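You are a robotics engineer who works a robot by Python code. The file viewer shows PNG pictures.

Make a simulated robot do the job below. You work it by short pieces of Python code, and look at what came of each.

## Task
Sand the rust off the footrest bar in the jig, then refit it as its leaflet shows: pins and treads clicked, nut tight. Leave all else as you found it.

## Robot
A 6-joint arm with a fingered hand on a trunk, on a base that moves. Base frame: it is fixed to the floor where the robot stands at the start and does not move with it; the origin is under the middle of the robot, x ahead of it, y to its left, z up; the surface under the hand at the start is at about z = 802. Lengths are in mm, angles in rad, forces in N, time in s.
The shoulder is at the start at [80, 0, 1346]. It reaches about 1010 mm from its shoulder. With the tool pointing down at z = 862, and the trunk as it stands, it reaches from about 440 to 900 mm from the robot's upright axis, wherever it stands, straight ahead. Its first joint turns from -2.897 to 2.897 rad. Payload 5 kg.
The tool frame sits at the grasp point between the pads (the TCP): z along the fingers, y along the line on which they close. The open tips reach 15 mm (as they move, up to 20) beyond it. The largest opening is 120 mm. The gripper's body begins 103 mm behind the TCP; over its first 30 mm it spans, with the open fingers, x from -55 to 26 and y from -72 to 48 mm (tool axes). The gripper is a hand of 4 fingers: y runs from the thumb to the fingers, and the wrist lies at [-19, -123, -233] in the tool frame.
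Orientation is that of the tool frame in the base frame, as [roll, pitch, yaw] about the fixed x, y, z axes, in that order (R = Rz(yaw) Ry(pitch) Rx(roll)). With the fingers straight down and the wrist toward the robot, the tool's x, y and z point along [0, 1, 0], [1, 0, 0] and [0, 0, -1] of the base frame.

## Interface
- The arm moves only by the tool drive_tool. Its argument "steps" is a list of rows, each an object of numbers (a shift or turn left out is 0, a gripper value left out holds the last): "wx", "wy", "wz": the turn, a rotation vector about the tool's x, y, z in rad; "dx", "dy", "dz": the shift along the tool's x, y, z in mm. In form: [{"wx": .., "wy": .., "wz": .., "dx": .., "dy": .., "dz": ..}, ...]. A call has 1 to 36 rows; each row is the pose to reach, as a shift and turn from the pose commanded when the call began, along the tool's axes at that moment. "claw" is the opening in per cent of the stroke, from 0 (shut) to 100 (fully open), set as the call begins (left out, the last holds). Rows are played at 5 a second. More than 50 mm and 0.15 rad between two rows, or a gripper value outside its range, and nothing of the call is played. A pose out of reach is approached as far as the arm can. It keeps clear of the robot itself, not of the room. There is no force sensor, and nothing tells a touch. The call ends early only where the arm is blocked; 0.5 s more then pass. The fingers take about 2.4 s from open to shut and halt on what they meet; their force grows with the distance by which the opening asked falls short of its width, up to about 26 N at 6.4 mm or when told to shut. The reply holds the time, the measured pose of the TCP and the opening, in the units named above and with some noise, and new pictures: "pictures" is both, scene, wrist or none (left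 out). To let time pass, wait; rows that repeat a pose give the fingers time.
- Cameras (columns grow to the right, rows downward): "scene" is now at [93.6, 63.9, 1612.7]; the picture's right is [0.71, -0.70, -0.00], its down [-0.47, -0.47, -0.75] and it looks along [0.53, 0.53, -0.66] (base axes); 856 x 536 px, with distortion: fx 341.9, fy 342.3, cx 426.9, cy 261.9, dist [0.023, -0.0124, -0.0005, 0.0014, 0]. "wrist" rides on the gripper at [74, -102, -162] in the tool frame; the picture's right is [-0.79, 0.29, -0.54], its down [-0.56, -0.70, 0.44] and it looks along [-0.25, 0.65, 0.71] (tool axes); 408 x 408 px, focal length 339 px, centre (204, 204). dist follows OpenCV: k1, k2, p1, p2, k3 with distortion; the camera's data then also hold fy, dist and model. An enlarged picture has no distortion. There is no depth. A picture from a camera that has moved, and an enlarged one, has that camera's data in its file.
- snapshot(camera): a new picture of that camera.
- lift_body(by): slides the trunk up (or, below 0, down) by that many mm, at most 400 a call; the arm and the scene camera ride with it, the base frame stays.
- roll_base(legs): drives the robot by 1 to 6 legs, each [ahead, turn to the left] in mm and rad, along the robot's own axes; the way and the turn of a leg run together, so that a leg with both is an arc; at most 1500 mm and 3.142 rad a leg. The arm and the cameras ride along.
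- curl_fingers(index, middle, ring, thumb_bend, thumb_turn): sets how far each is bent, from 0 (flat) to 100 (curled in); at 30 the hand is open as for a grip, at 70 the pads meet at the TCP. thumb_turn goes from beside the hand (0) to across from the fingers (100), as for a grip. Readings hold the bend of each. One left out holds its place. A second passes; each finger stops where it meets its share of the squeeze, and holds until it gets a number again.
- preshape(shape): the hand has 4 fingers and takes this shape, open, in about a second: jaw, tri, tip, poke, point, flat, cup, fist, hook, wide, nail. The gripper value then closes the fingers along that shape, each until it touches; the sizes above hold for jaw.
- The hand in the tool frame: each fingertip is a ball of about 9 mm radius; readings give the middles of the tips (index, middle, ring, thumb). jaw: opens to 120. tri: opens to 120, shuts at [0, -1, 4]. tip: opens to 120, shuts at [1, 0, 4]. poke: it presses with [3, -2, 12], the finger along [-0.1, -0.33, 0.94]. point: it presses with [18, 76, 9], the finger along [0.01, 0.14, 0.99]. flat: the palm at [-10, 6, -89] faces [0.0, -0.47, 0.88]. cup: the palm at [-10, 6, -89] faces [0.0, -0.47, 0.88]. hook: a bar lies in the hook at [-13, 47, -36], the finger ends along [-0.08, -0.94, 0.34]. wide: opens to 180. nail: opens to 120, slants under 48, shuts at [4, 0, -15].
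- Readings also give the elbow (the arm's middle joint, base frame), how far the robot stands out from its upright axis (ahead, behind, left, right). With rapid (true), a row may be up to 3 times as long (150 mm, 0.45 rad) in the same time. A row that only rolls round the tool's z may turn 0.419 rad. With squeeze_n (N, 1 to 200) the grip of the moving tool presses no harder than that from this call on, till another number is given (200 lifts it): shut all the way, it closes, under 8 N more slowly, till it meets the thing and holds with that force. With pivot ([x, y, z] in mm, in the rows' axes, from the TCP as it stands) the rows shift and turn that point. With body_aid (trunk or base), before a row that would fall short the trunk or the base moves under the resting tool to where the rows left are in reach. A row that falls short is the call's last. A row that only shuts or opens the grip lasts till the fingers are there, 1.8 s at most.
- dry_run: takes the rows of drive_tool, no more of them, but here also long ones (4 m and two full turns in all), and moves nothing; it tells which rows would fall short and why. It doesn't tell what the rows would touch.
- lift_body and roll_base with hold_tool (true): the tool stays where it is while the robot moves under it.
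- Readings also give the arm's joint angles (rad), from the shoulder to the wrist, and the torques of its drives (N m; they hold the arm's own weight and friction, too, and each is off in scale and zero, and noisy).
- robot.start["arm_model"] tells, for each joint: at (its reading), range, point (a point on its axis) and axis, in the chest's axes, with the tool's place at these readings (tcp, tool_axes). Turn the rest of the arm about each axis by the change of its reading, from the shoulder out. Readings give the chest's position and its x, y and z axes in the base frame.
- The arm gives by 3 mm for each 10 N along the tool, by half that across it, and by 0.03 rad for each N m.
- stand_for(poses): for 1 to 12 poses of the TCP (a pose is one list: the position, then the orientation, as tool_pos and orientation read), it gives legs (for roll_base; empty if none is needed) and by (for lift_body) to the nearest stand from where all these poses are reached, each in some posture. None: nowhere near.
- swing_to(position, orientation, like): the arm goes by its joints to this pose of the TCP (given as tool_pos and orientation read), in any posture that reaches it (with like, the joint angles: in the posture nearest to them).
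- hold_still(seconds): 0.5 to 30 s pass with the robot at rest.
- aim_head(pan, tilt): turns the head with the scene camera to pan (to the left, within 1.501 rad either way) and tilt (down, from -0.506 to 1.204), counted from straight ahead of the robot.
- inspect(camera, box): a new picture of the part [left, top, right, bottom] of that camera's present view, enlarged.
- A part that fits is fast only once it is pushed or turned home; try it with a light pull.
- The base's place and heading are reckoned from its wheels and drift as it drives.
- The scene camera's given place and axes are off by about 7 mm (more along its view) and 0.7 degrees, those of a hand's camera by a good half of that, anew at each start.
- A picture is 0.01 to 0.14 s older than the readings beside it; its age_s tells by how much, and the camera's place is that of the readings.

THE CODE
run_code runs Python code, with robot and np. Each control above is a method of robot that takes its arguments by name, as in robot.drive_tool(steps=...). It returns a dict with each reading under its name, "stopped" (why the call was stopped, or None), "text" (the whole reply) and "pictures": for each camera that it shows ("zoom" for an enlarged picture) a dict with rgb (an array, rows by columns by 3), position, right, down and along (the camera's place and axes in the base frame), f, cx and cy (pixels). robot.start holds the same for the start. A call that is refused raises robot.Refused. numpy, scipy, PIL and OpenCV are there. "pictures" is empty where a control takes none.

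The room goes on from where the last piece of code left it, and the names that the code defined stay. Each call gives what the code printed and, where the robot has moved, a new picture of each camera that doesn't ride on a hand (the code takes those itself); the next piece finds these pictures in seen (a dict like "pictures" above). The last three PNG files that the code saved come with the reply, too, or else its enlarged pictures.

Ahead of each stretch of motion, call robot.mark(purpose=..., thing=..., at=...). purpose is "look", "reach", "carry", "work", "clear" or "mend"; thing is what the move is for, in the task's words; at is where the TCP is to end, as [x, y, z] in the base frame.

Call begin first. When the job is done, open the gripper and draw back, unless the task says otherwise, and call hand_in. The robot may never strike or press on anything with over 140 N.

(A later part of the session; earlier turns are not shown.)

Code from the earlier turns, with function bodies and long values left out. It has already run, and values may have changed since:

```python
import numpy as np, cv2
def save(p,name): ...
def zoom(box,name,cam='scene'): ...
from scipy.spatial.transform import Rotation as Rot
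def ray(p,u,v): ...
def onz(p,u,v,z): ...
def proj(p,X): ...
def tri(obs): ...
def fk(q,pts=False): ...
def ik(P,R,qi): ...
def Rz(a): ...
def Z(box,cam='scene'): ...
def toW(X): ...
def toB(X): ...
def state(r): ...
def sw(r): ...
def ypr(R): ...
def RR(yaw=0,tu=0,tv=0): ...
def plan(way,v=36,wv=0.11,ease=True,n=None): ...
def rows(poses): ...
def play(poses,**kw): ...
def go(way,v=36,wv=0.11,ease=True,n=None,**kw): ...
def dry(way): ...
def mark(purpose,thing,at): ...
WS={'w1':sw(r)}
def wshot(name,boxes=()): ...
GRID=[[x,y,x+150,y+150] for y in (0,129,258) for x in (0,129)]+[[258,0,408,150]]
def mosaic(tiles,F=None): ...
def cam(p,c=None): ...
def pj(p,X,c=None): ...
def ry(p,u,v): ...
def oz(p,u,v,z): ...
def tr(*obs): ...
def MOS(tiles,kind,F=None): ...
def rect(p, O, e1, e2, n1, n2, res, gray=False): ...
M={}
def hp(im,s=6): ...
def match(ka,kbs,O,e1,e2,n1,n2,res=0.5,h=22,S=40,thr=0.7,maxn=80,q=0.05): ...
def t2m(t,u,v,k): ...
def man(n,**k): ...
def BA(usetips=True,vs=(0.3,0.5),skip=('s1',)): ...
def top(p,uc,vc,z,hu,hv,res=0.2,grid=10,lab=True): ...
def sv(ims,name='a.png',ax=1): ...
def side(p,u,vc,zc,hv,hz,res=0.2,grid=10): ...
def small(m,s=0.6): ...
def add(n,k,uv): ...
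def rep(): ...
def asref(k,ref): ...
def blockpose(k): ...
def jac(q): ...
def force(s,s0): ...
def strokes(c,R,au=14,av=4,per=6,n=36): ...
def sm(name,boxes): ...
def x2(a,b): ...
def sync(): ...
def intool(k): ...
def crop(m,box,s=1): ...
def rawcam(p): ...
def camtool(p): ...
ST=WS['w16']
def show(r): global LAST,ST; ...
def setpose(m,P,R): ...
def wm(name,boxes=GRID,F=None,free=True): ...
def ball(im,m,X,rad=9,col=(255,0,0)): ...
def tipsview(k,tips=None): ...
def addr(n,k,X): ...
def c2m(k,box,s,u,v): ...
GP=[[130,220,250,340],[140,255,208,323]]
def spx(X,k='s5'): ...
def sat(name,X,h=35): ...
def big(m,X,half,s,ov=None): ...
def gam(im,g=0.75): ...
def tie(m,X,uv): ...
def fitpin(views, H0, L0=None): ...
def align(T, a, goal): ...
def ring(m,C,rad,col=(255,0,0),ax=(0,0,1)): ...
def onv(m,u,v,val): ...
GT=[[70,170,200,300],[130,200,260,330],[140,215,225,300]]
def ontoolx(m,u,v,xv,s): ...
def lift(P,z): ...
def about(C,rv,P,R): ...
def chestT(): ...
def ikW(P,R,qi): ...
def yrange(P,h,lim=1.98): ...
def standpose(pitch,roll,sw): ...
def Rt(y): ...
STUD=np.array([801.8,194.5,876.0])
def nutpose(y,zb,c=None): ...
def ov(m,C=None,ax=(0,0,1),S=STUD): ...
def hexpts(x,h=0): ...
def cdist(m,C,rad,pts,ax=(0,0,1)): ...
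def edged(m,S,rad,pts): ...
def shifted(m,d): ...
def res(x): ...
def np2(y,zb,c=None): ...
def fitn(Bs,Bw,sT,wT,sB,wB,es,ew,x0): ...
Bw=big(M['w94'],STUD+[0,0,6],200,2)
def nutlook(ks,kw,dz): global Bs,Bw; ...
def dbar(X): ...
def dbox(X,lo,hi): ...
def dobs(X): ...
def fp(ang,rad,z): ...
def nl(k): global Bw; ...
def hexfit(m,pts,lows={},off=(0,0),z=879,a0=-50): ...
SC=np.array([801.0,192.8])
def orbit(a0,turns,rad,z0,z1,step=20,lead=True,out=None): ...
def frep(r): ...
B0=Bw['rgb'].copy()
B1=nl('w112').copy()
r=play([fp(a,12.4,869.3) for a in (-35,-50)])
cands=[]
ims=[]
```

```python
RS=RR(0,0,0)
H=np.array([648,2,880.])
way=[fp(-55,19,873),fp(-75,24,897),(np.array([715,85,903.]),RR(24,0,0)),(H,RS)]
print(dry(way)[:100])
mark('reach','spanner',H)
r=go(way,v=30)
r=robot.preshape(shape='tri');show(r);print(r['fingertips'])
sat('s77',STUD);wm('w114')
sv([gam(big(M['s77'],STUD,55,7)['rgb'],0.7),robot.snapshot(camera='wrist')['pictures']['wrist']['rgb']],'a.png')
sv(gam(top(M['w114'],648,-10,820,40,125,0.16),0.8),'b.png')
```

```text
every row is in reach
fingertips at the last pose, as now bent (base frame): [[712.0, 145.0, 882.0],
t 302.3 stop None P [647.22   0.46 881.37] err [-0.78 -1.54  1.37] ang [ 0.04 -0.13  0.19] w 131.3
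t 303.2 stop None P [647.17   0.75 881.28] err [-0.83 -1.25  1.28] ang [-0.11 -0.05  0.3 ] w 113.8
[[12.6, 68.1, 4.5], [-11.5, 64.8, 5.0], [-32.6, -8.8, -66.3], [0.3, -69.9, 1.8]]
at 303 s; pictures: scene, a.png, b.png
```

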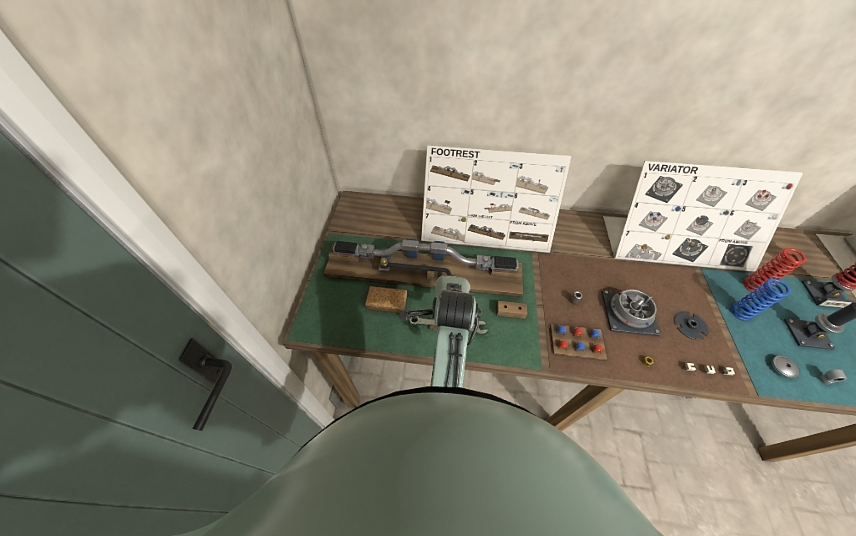

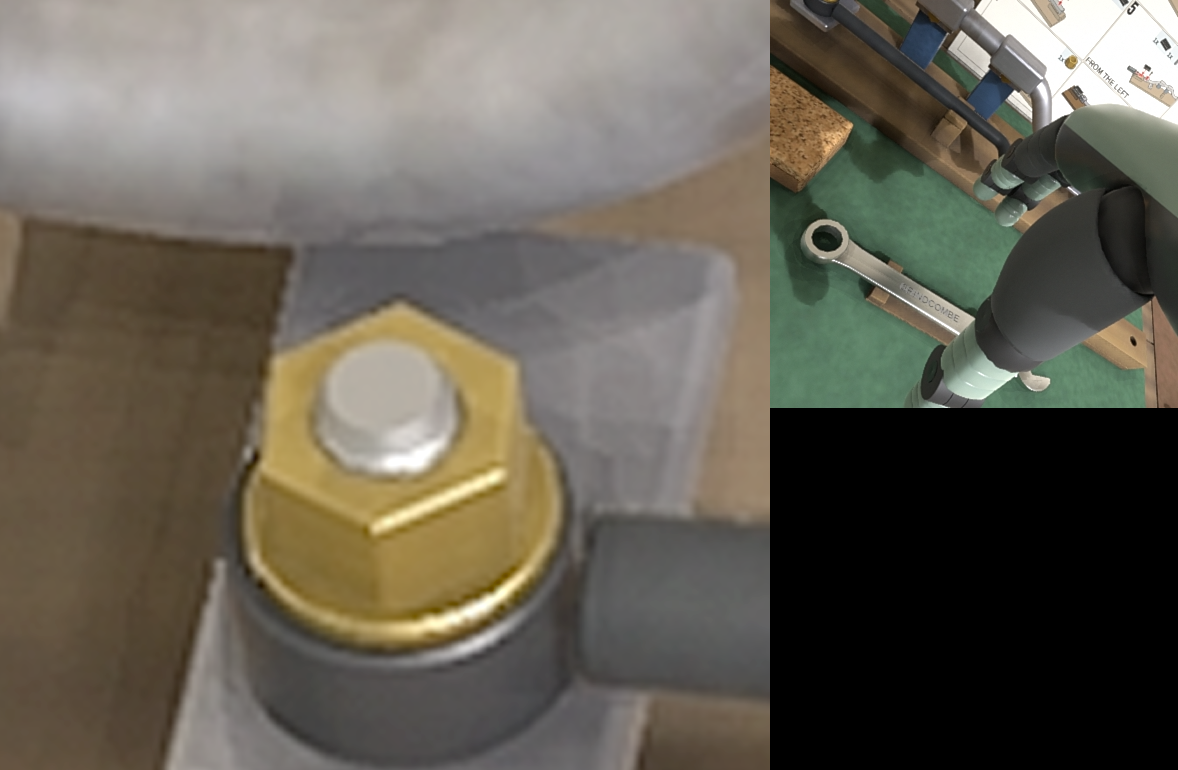

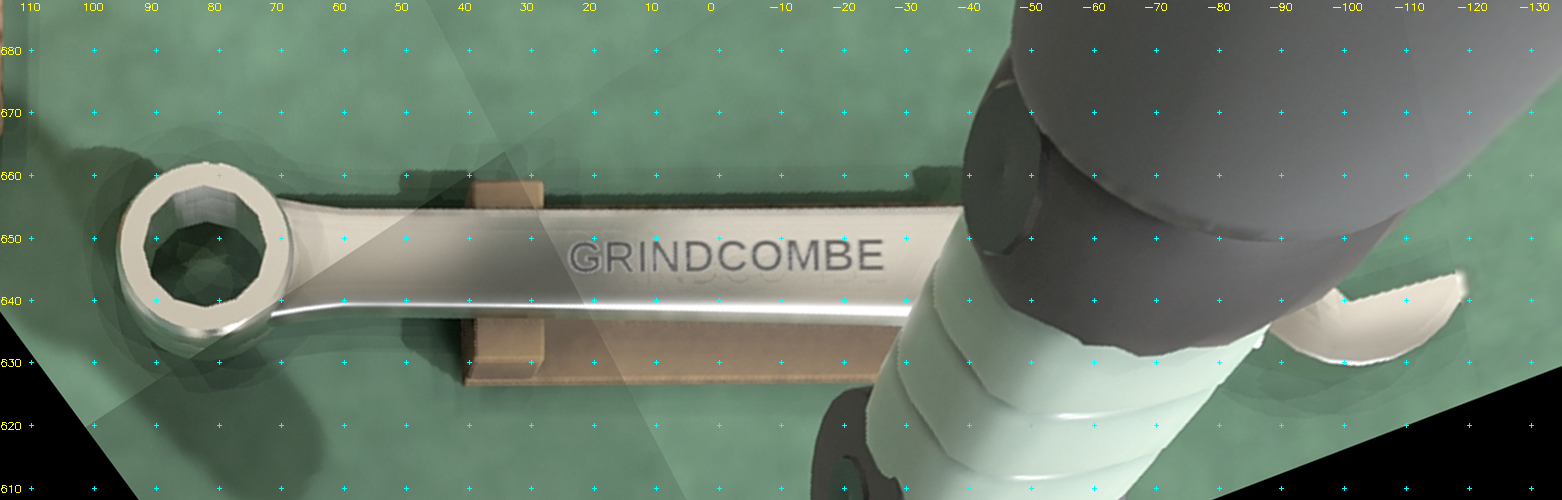

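```python
RS=RR(0,0,-2.5);print(RS)
G=np.array([648.0,3.5,822.0])
mark('reach','spanner',G)
r=go([(G+[0,0,25],RS),(G+[0,0,2],RS)],v=10,claw=30);FREE=dict(ST);print(r['fingertips'])
wm('w115',GT+GP)
m=M['w115'];im=big(m,G-[0,0,3],330,1.2)
for t in (0,1,3):
    T=WS['w115']['P']+WS['w115']['R']@np.array(r['fingertips'][t]);c=cam(im)[0];ring(im,T,9,(255,0,0),(T-c)/np.linalg.norm(T-c));print(T)
sv([gam(im['rgb'],0.8),gam(top(m,648,3,820,40,50,0.125),0.8)],'a.png')
```

```text
[[ 0.    1.    0.04]
 [ 1.    0.    0.  ]
 [ 0.    0.04 -1.  ]]
t 305.5 stop None P [646.95   2.31 823.51] err [-1.05 -1.19 -0.49] ang [ 0.14 -2.41 -0.13] w 34.7
[[10.9, 27.0, 3.9], [-10.5, 26.5, 3.4], [-32.2, -8.1, -65.4], [0.0, -27.3, 3.6]]
[674.74  13.87 821.07]
[674.18  -7.53 821.5 ]
[620.45   3.09 819.06]
at 306 s; pictures: scene, a.png
```

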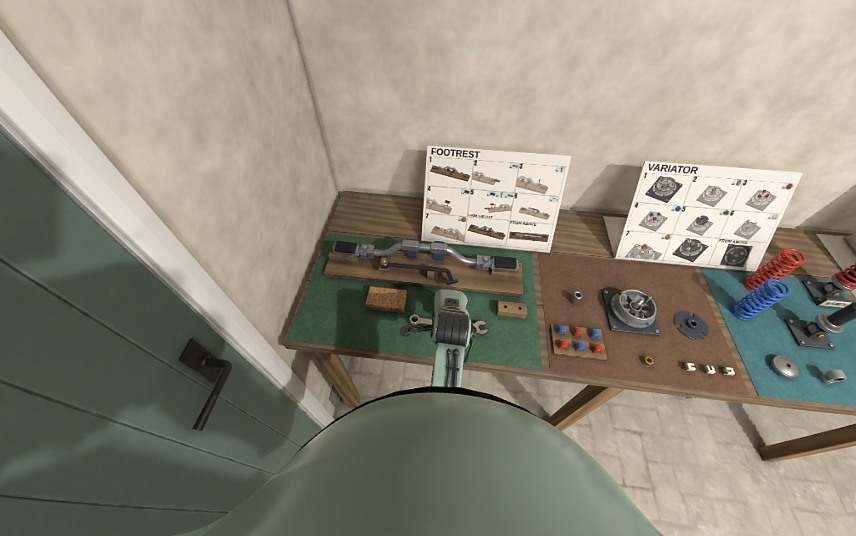

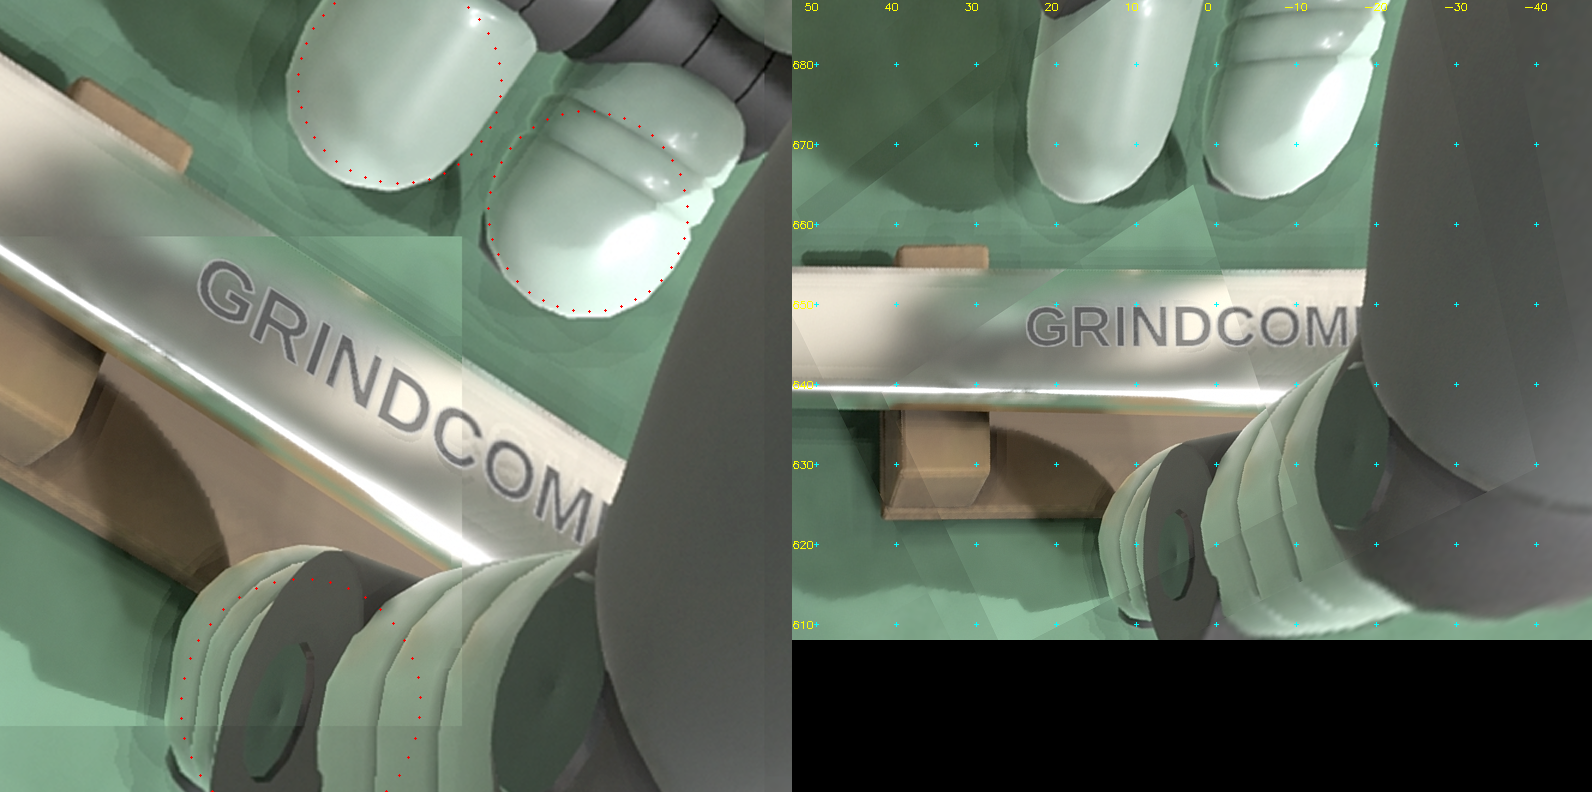

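```python
RS=RR(0,0,-0.8)
G=np.array([648.0,3.5,820.3])
mark('reach','spanner',G)
r=go([(G,RS)],v=3);print(force(ST,FREE))
r=play([(G,RS)]*4,claw=0,squeeze_n=200);print(r['fingertips'],force(ST,FREE))
wm('w116',GT+GP)
mark('carry','spanner',G+[0,0,22])
r=go([(G+[0,0,22],RS)],v=7);print(r['fingertips'])
wm('w117',GRID+GP);sm('s78',[[395,290,537,379]])
sv([gam(top(M['w116'],648,-10,820,35,125,0.16),0.8),gam(top(M['w117'],648,-10,842,35,125,0.16),0.8),gam(top(M['s78'],648,-10,843,35,125,0.16),0.8)],'a.png',ax=0)
```

```text
t 306.6 stop None P [646.06   3.66 820.02] err [-1.94  0.16 -0.28] ang [-0.03 -0.81 -0.12] w 36.4
[ 1.5  -0.11 -1.83]
t 308.7 stop None P [646.11   3.76 819.55] err [-1.89  0.26 -0.75] ang [-0.03 -0.8  -0.12] w 13.9
[[11.7, 15.1, 4.0], [-11.2, 15.1, 4.0], [-31.9, -8.0, -74.6], [0.1, -16.3, 2.8]] [ 0.44 -0.17  0.05]
t 310.2 stop None P [647.76   1.31 843.25] err [-0.24 -2.19  0.95] ang [-0.04 -0.84 -0.12] w 13.8
[[11.2, 14.3, 4.1], [-11.2, 15.1, 4.0], [-33.1, -4.5, -77.9], [0.1, -16.3, 2.8]]
at 310 s; pictures: scene, a.png
```

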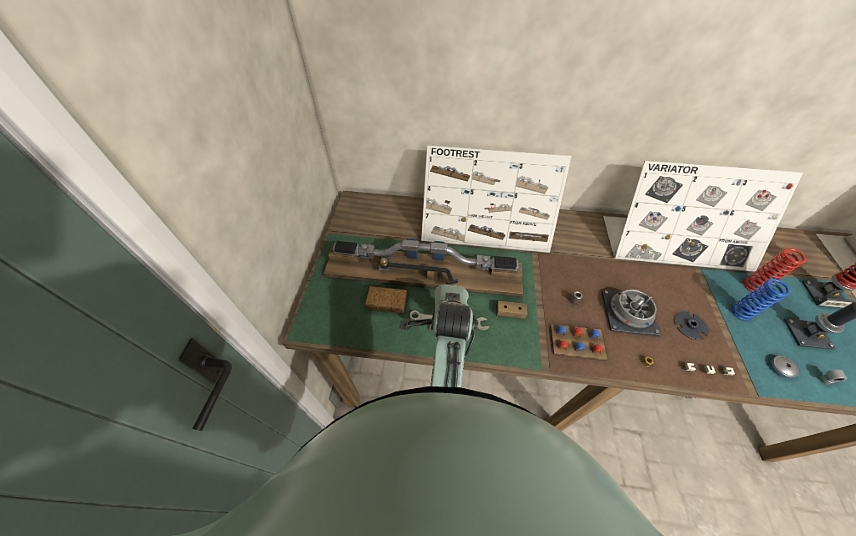

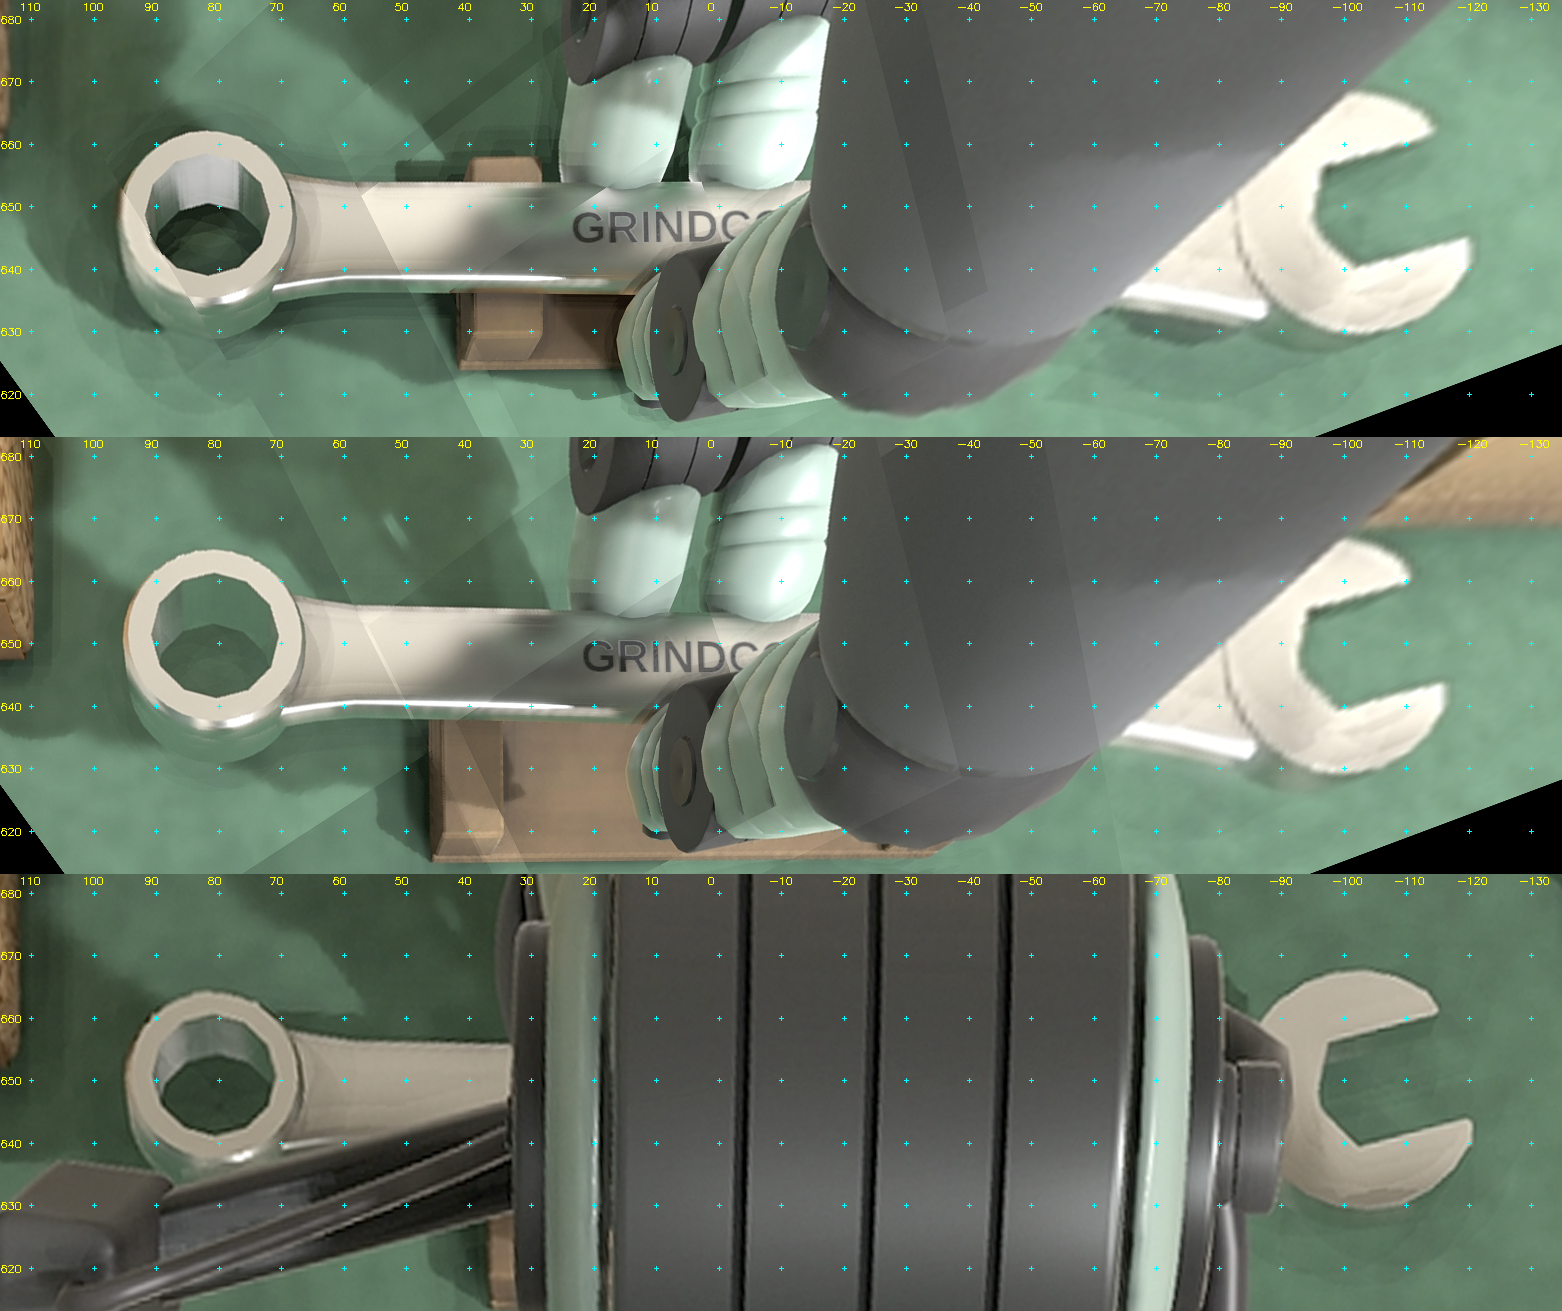

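```python
def o2(px,py,uc,vc,hu,hv,res): return np.array([uc+hu-py*res, vc+hv-px*res])
ims=[]
for k,z in (('w116',820.5),('w117',839)):
    ims.append(np.hstack([top(M[k],648,80,z+(1.5 if k=='w116' else 7.5),22,22,0.06),top(M[k],648,-102,z,22,22,0.06)]))
sv(ims,'a.png',ax=0)
Bs=big(M['s77'],STUD,55,7)
xn=hexfit(Bs,{0:(400,300),1:(272,361),2:(263,472),3:(374,531),4:(505,474),5:(517,363)},z=872.2,a0=8)
Bw=big(M['w113'],STUD-[0,0,4],190,2);sv([Bw['rgb']],'b.png')
```

```text
[802.53 195.42] [ 6.42 -0.61 -1.27] rms 1.6762976702455024
at 310 s; pictures: a.png, b.png
```

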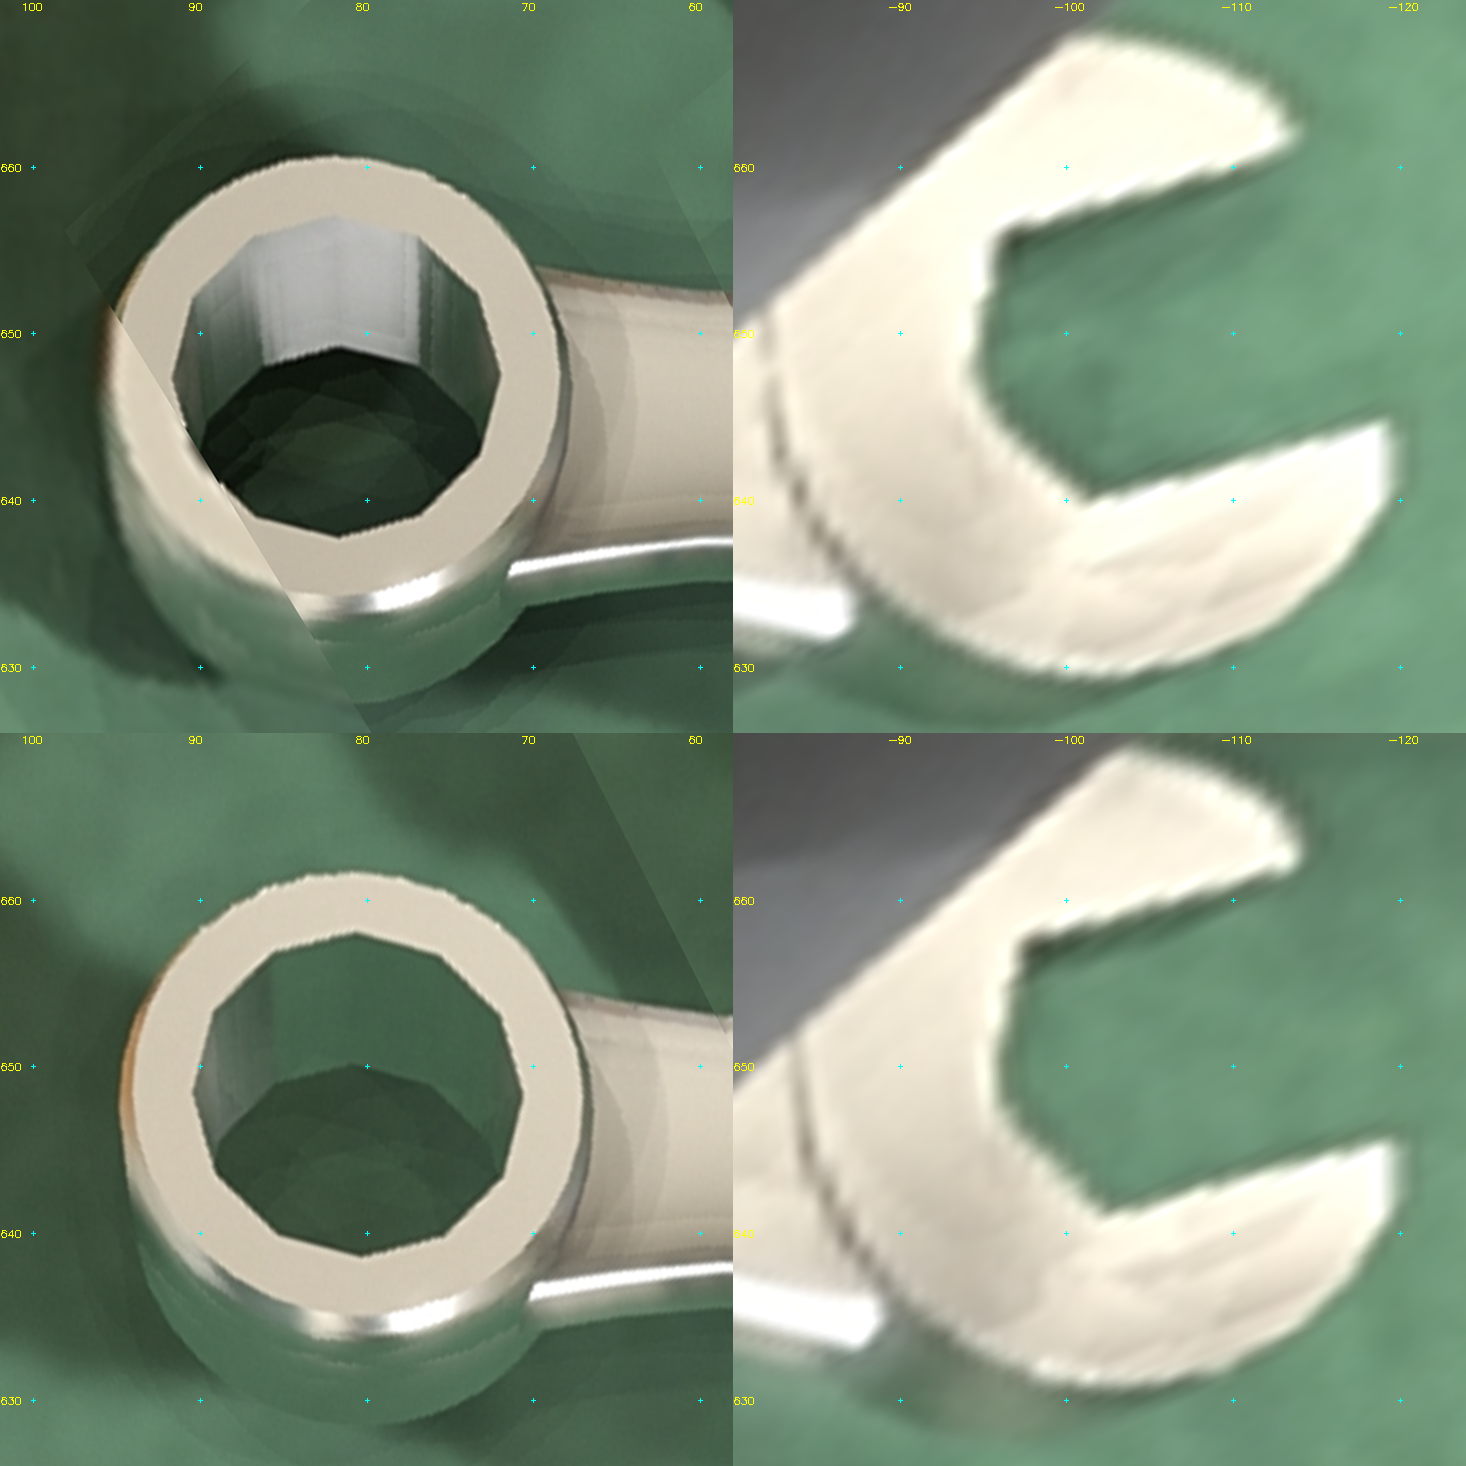

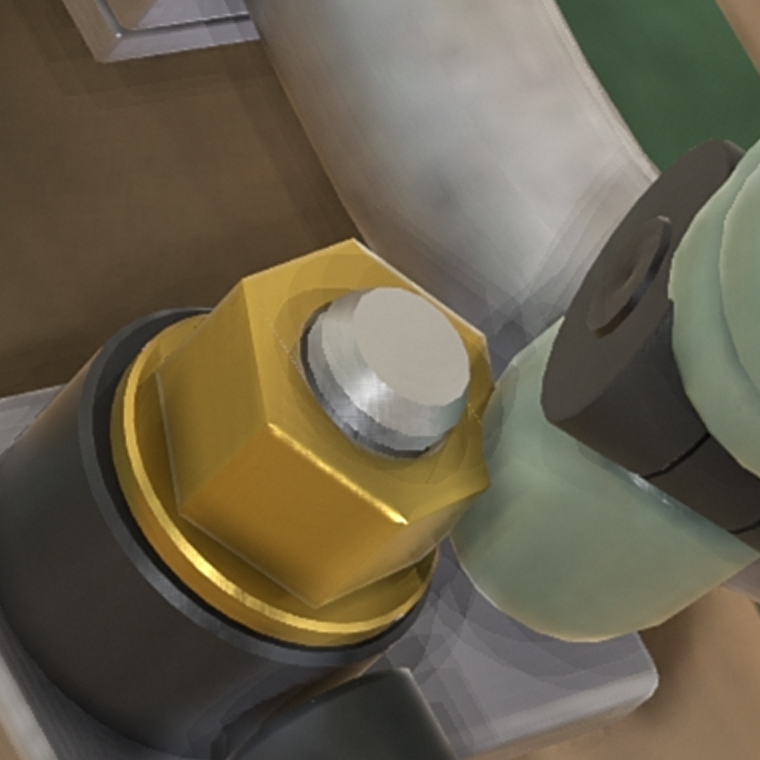

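```python
s=WS['w117']
JT=s['R'].T@(np.array([650.5,-104.5,835.1])-s['P']);print(JT)
RL=Rot.from_euler('x',-1.9,degrees=True).as_matrix()@RS
print('ring/jaw height after levelling',(RL@(s['R'].T@(np.array([648.3,80.5,841.1])-s['P'])))[2],(RL@JT)[2])
def sp(dl,back=0,z=867.6,lat=0,c=None):
    c=SC if c is None else c
    R=Rot.from_euler('z',dl,degrees=True).as_matrix()@RL;a=np.radians(dl-74.8)
    J=np.array([c[0]-back*np.cos(a)-lat*np.sin(a),c[1]-back*np.sin(a)+lat*np.cos(a),z])
    return J-R@JT,R
PRE=sp(81.2,30,868.5)
def RZ(d): return Rot.from_euler('z',d,degrees=True).as_matrix()
way=[(np.array([646,25,876.]),RZ(8)@RL),(np.array([645,110,888.]),RZ(48)@RL),(PRE[0]+[-4,-12,9],RZ(76)@RL),PRE]
print(PRE[0],dry(way+[sp(81.2),sp(50),sp(20)])[:60])
mark('carry','spanner',PRE[0])
r=go(way,v=30,wv=0.10);FREE=dict(ST);print(r['fingertips'])
def wbox(X,h=34):
    m0=wm('tmp',[[100,100,300,300]]);u,v=pj(m0,np.array(X,float));f0=339/m0['f'];u,v=(u-m0['cx'])*f0+204,(v-m0['cy'])*f0+204
    u=int(np.clip(u,h,408-h));v=int(np.clip(v,h,408-h));return [u-h,v-h,u+h,v+h]
wm('w118',[wbox(STUD-[15,0,8],60),wbox(STUD-[0,0,8]),wbox(STUD-[30,0,8])]);sat('s79',STUD-[15,0,8])
sv([gam(big(M['w118'],STUD-[15,0,8],260,1.5)['rgb'],0.8),gam(big(M['s79'],STUD-[15,0,8],78,5)['rgb'],0.8)],'a.png')
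sv([top(M[k],785,193,872.2,36,28,0.07) for k in ('w118','s79')],'b.png')
```

```text
[-107.11    2.71    7.69]
ring/jaw height after levelling -4.1063060243405225 -4.1003354680608
[664.71 203.09 872.6 ] every row is in reach
fingertips at the last pose, as now be
t 314.7 stop None P [664.89 201.8  873.39] err [ 0.18 -1.29  0.79] ang [-1.86 -0.89 81.45] w 13.8
[[11.2, 14.3, 4.1], [-11.2, 15.1, 4.0], [-33.1, -4.5, -77.9], [0.1, -16.3, 2.8]]
at 315 s; pictures: scene, a.png, b.png
```

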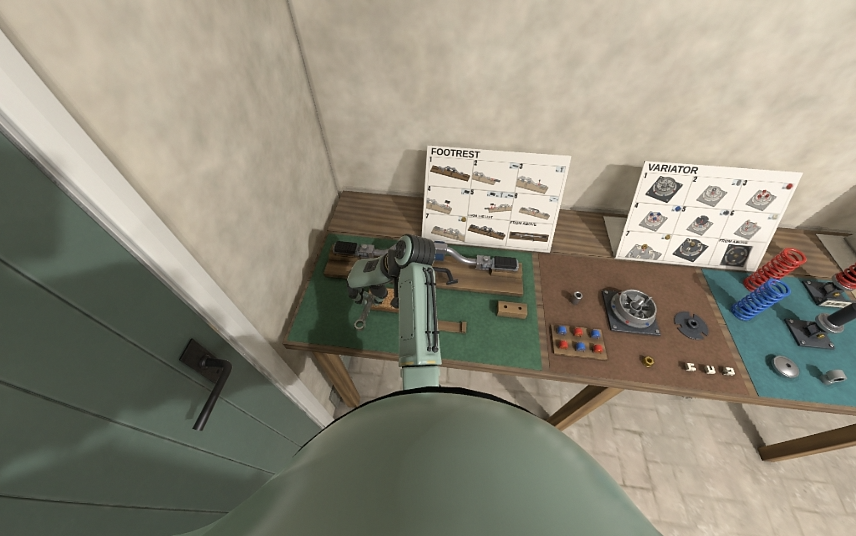

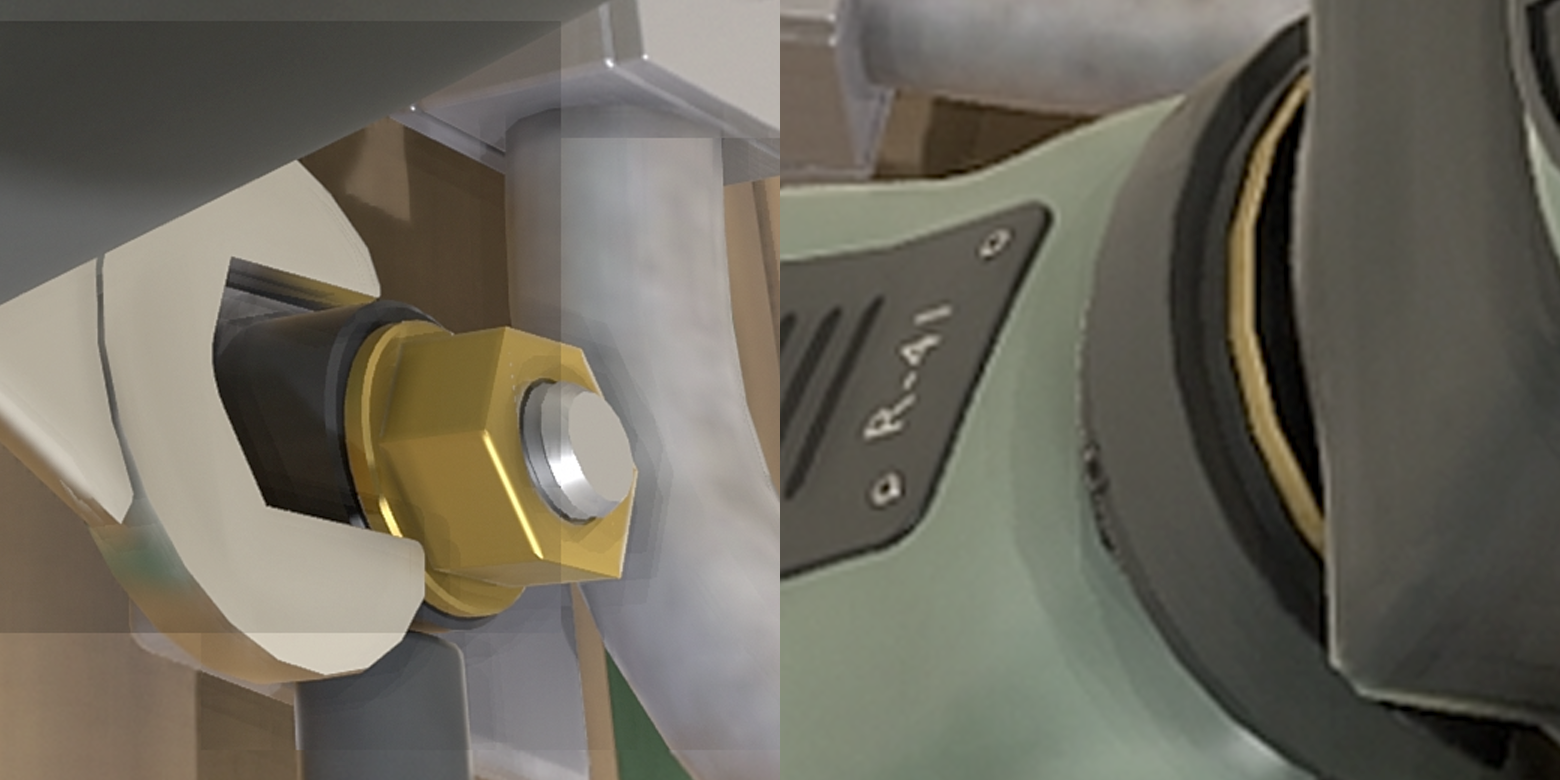

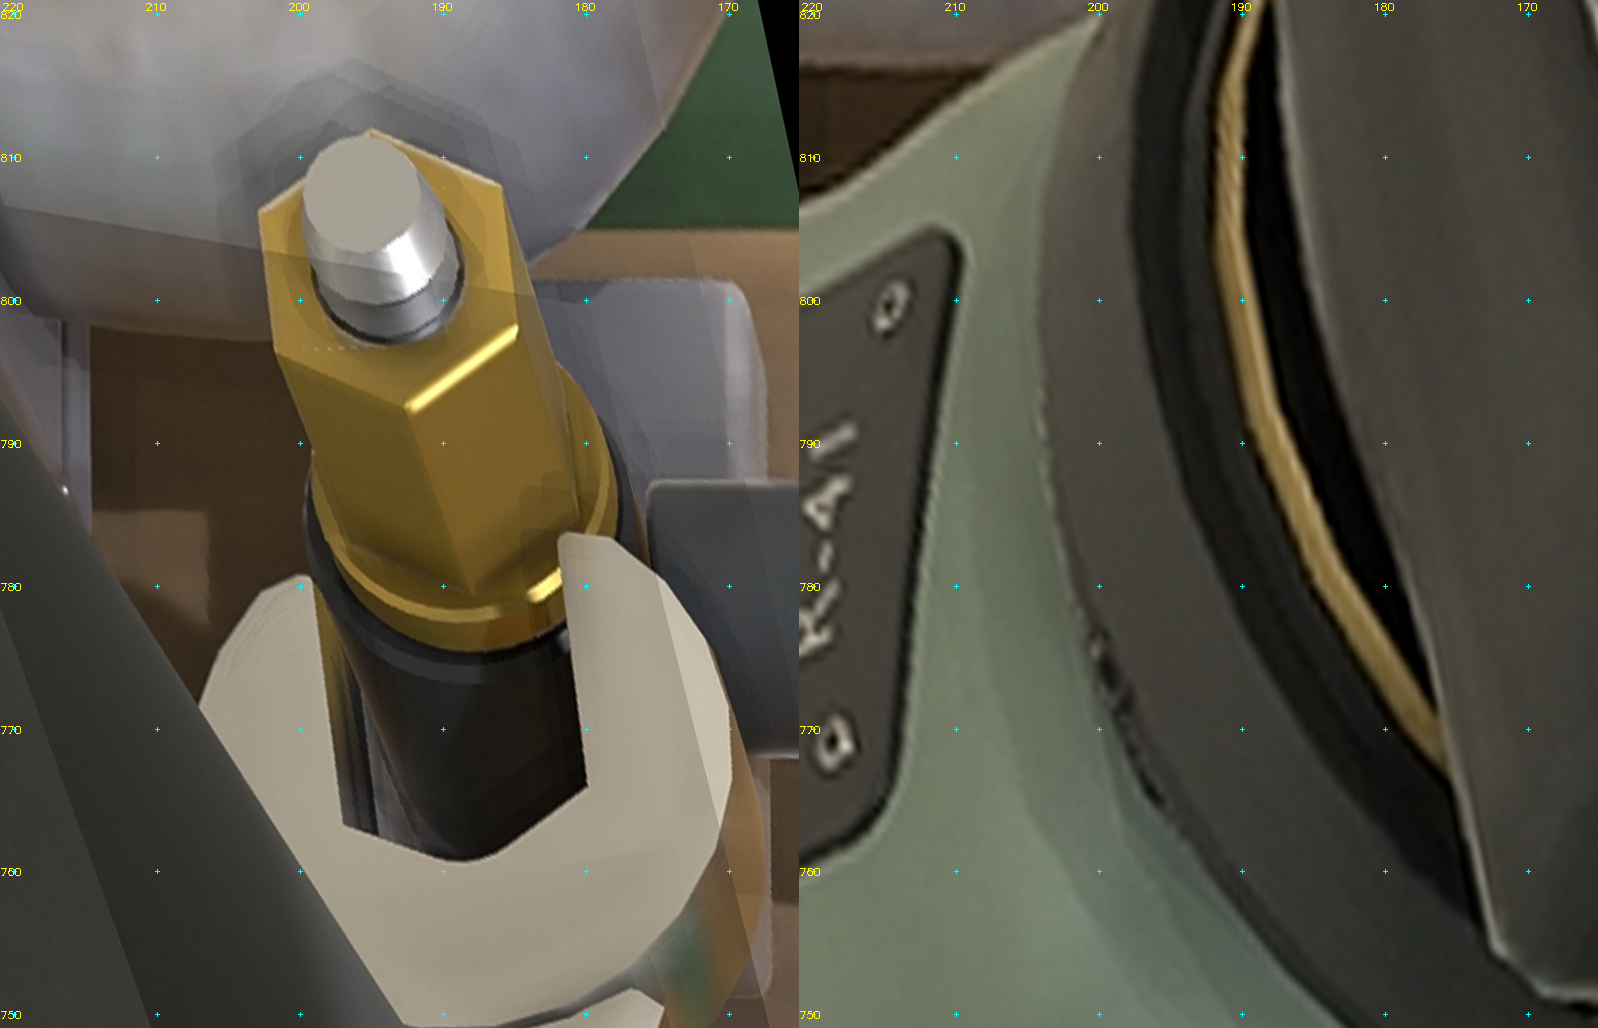

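```python
wm('w119',[wbox(STUD-[30,0,8])])
sv([top(intool(k),2.7,-107,-4.0,22,22,0.06) for k in ('w117','w119')],'a.png')
print(cam(M['w118'])[0])
```

```text
[ 571.67  112.15 1029.56]
at 315 s; pictures: a.png
```

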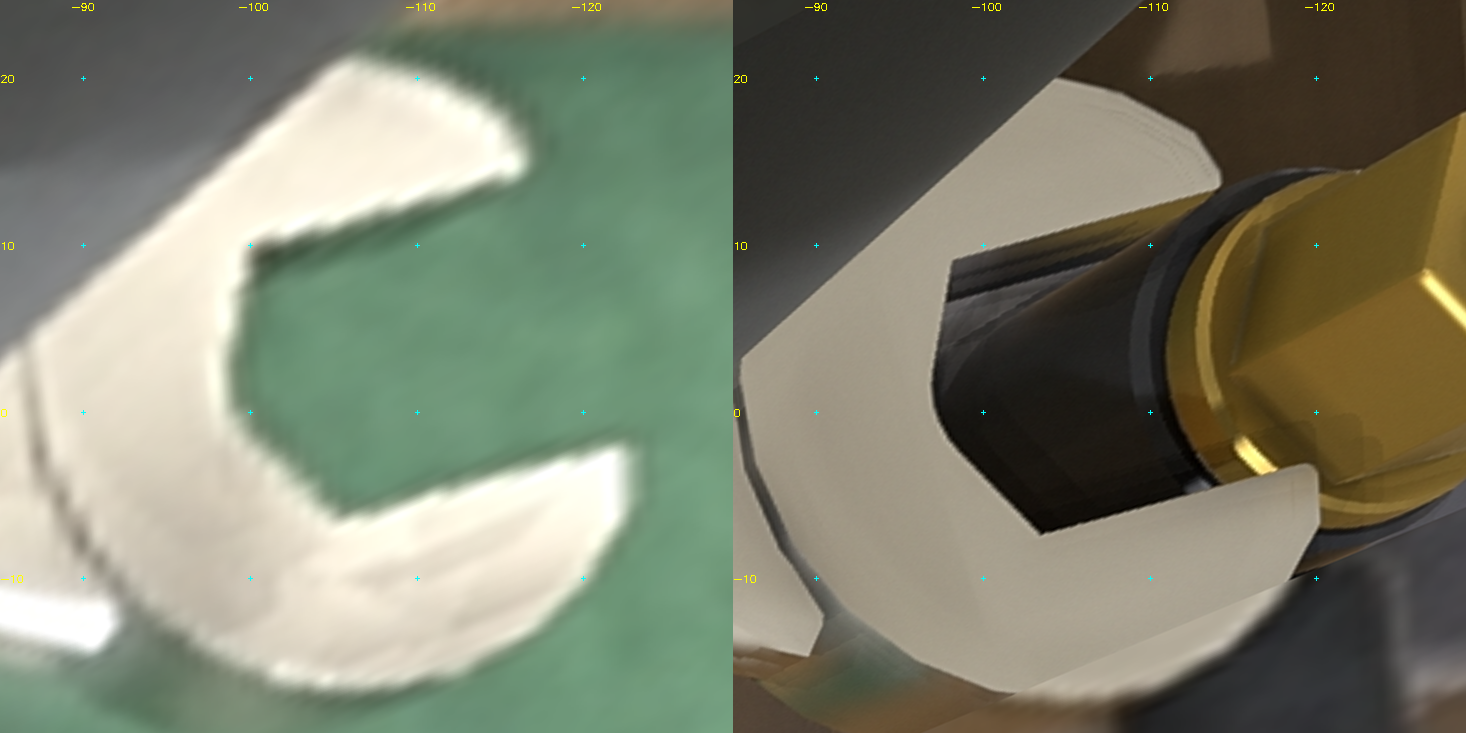

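```python
JT=JT+[0,0,1.6];RL=Rot.from_euler('x',-2.8,degrees=True).as_matrix()@RS
DL=81.5
way=[sp(DL,24,868.3,0.3),sp(DL,14,868.3,0.3)]
mark('carry','spanner',way[-1][0])
r=go(way,v=4);print(r['fingertips'],force(ST,FREE))
def slook(k):
    wm(k,[wbox(STUD-[15,0,8],60),wbox(STUD-[3,0,8])])
    sv([gam(big(M[k],STUD-[8,0,8],220,1.75)['rgb'],0.8),top(M[k],795,193,872.2,27,27,0.07)],'a.png')
slook('w120')
```

```text
t 316.4 stop None P [679.97 203.32 871.99] err [-0.41 -1.22 -0.33] ang [-2.84 -0.76 81.34] w 13.7
[[11.2, 14.3, 4.1], [-11.2, 15.1, 4.0], [-33.1, -4.5, -77.9], [0.1, -16.3, 2.8]] [-0.13 -0.25  0.83]
at 316 s; pictures: scene, a.png
```

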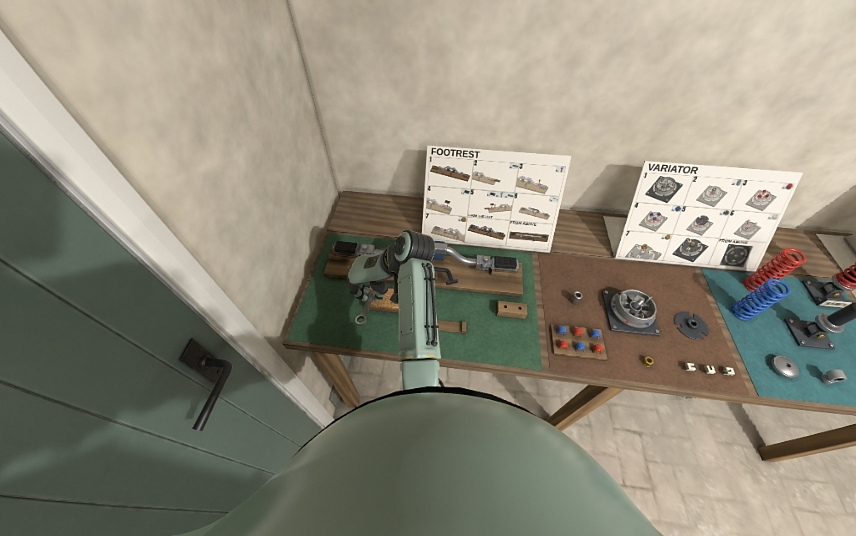

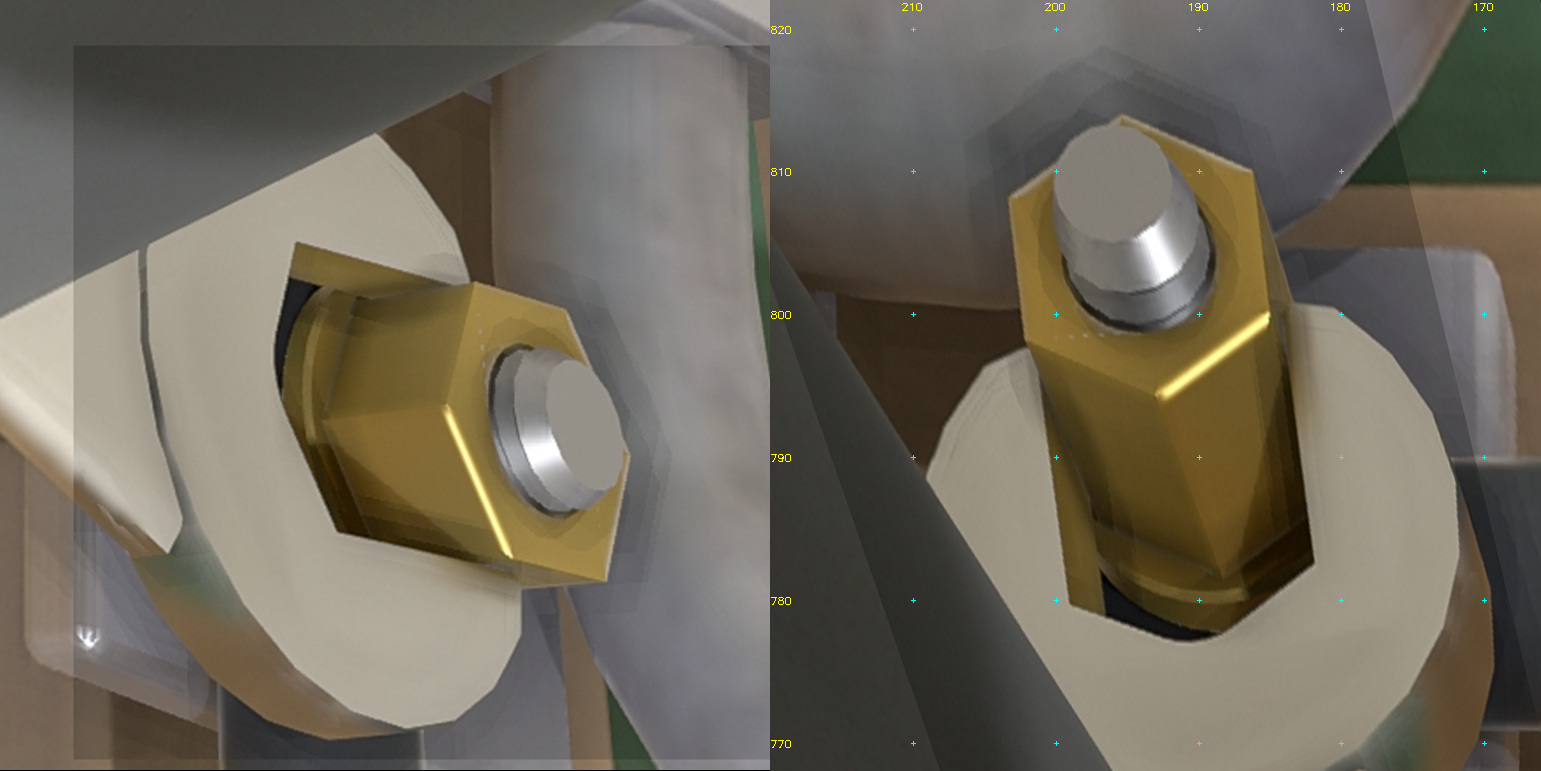

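```python
way=[sp(DL,8,869.1,0.3),sp(DL,-1.2,869.2,0.3)]
mark('carry','spanner',way[-1][0])
r=go(way,v=4);print(r['fingertips'],force(ST,FREE))
slook('w121')
```

```text
t 317.9 stop None P [694.02 204.78 872.09] err [-1.46 -1.53 -1.12] ang [-2.72 -0.68 81.42] w 13.7
[[11.3, 15.0, 3.7], [-11.2, 15.1, 4.0], [-33.1, -4.5, -77.9], [0.1, -16.3, 2.8]] [ 3.81 -0.52  1.26]
at 318 s; pictures: scene, a.png
```

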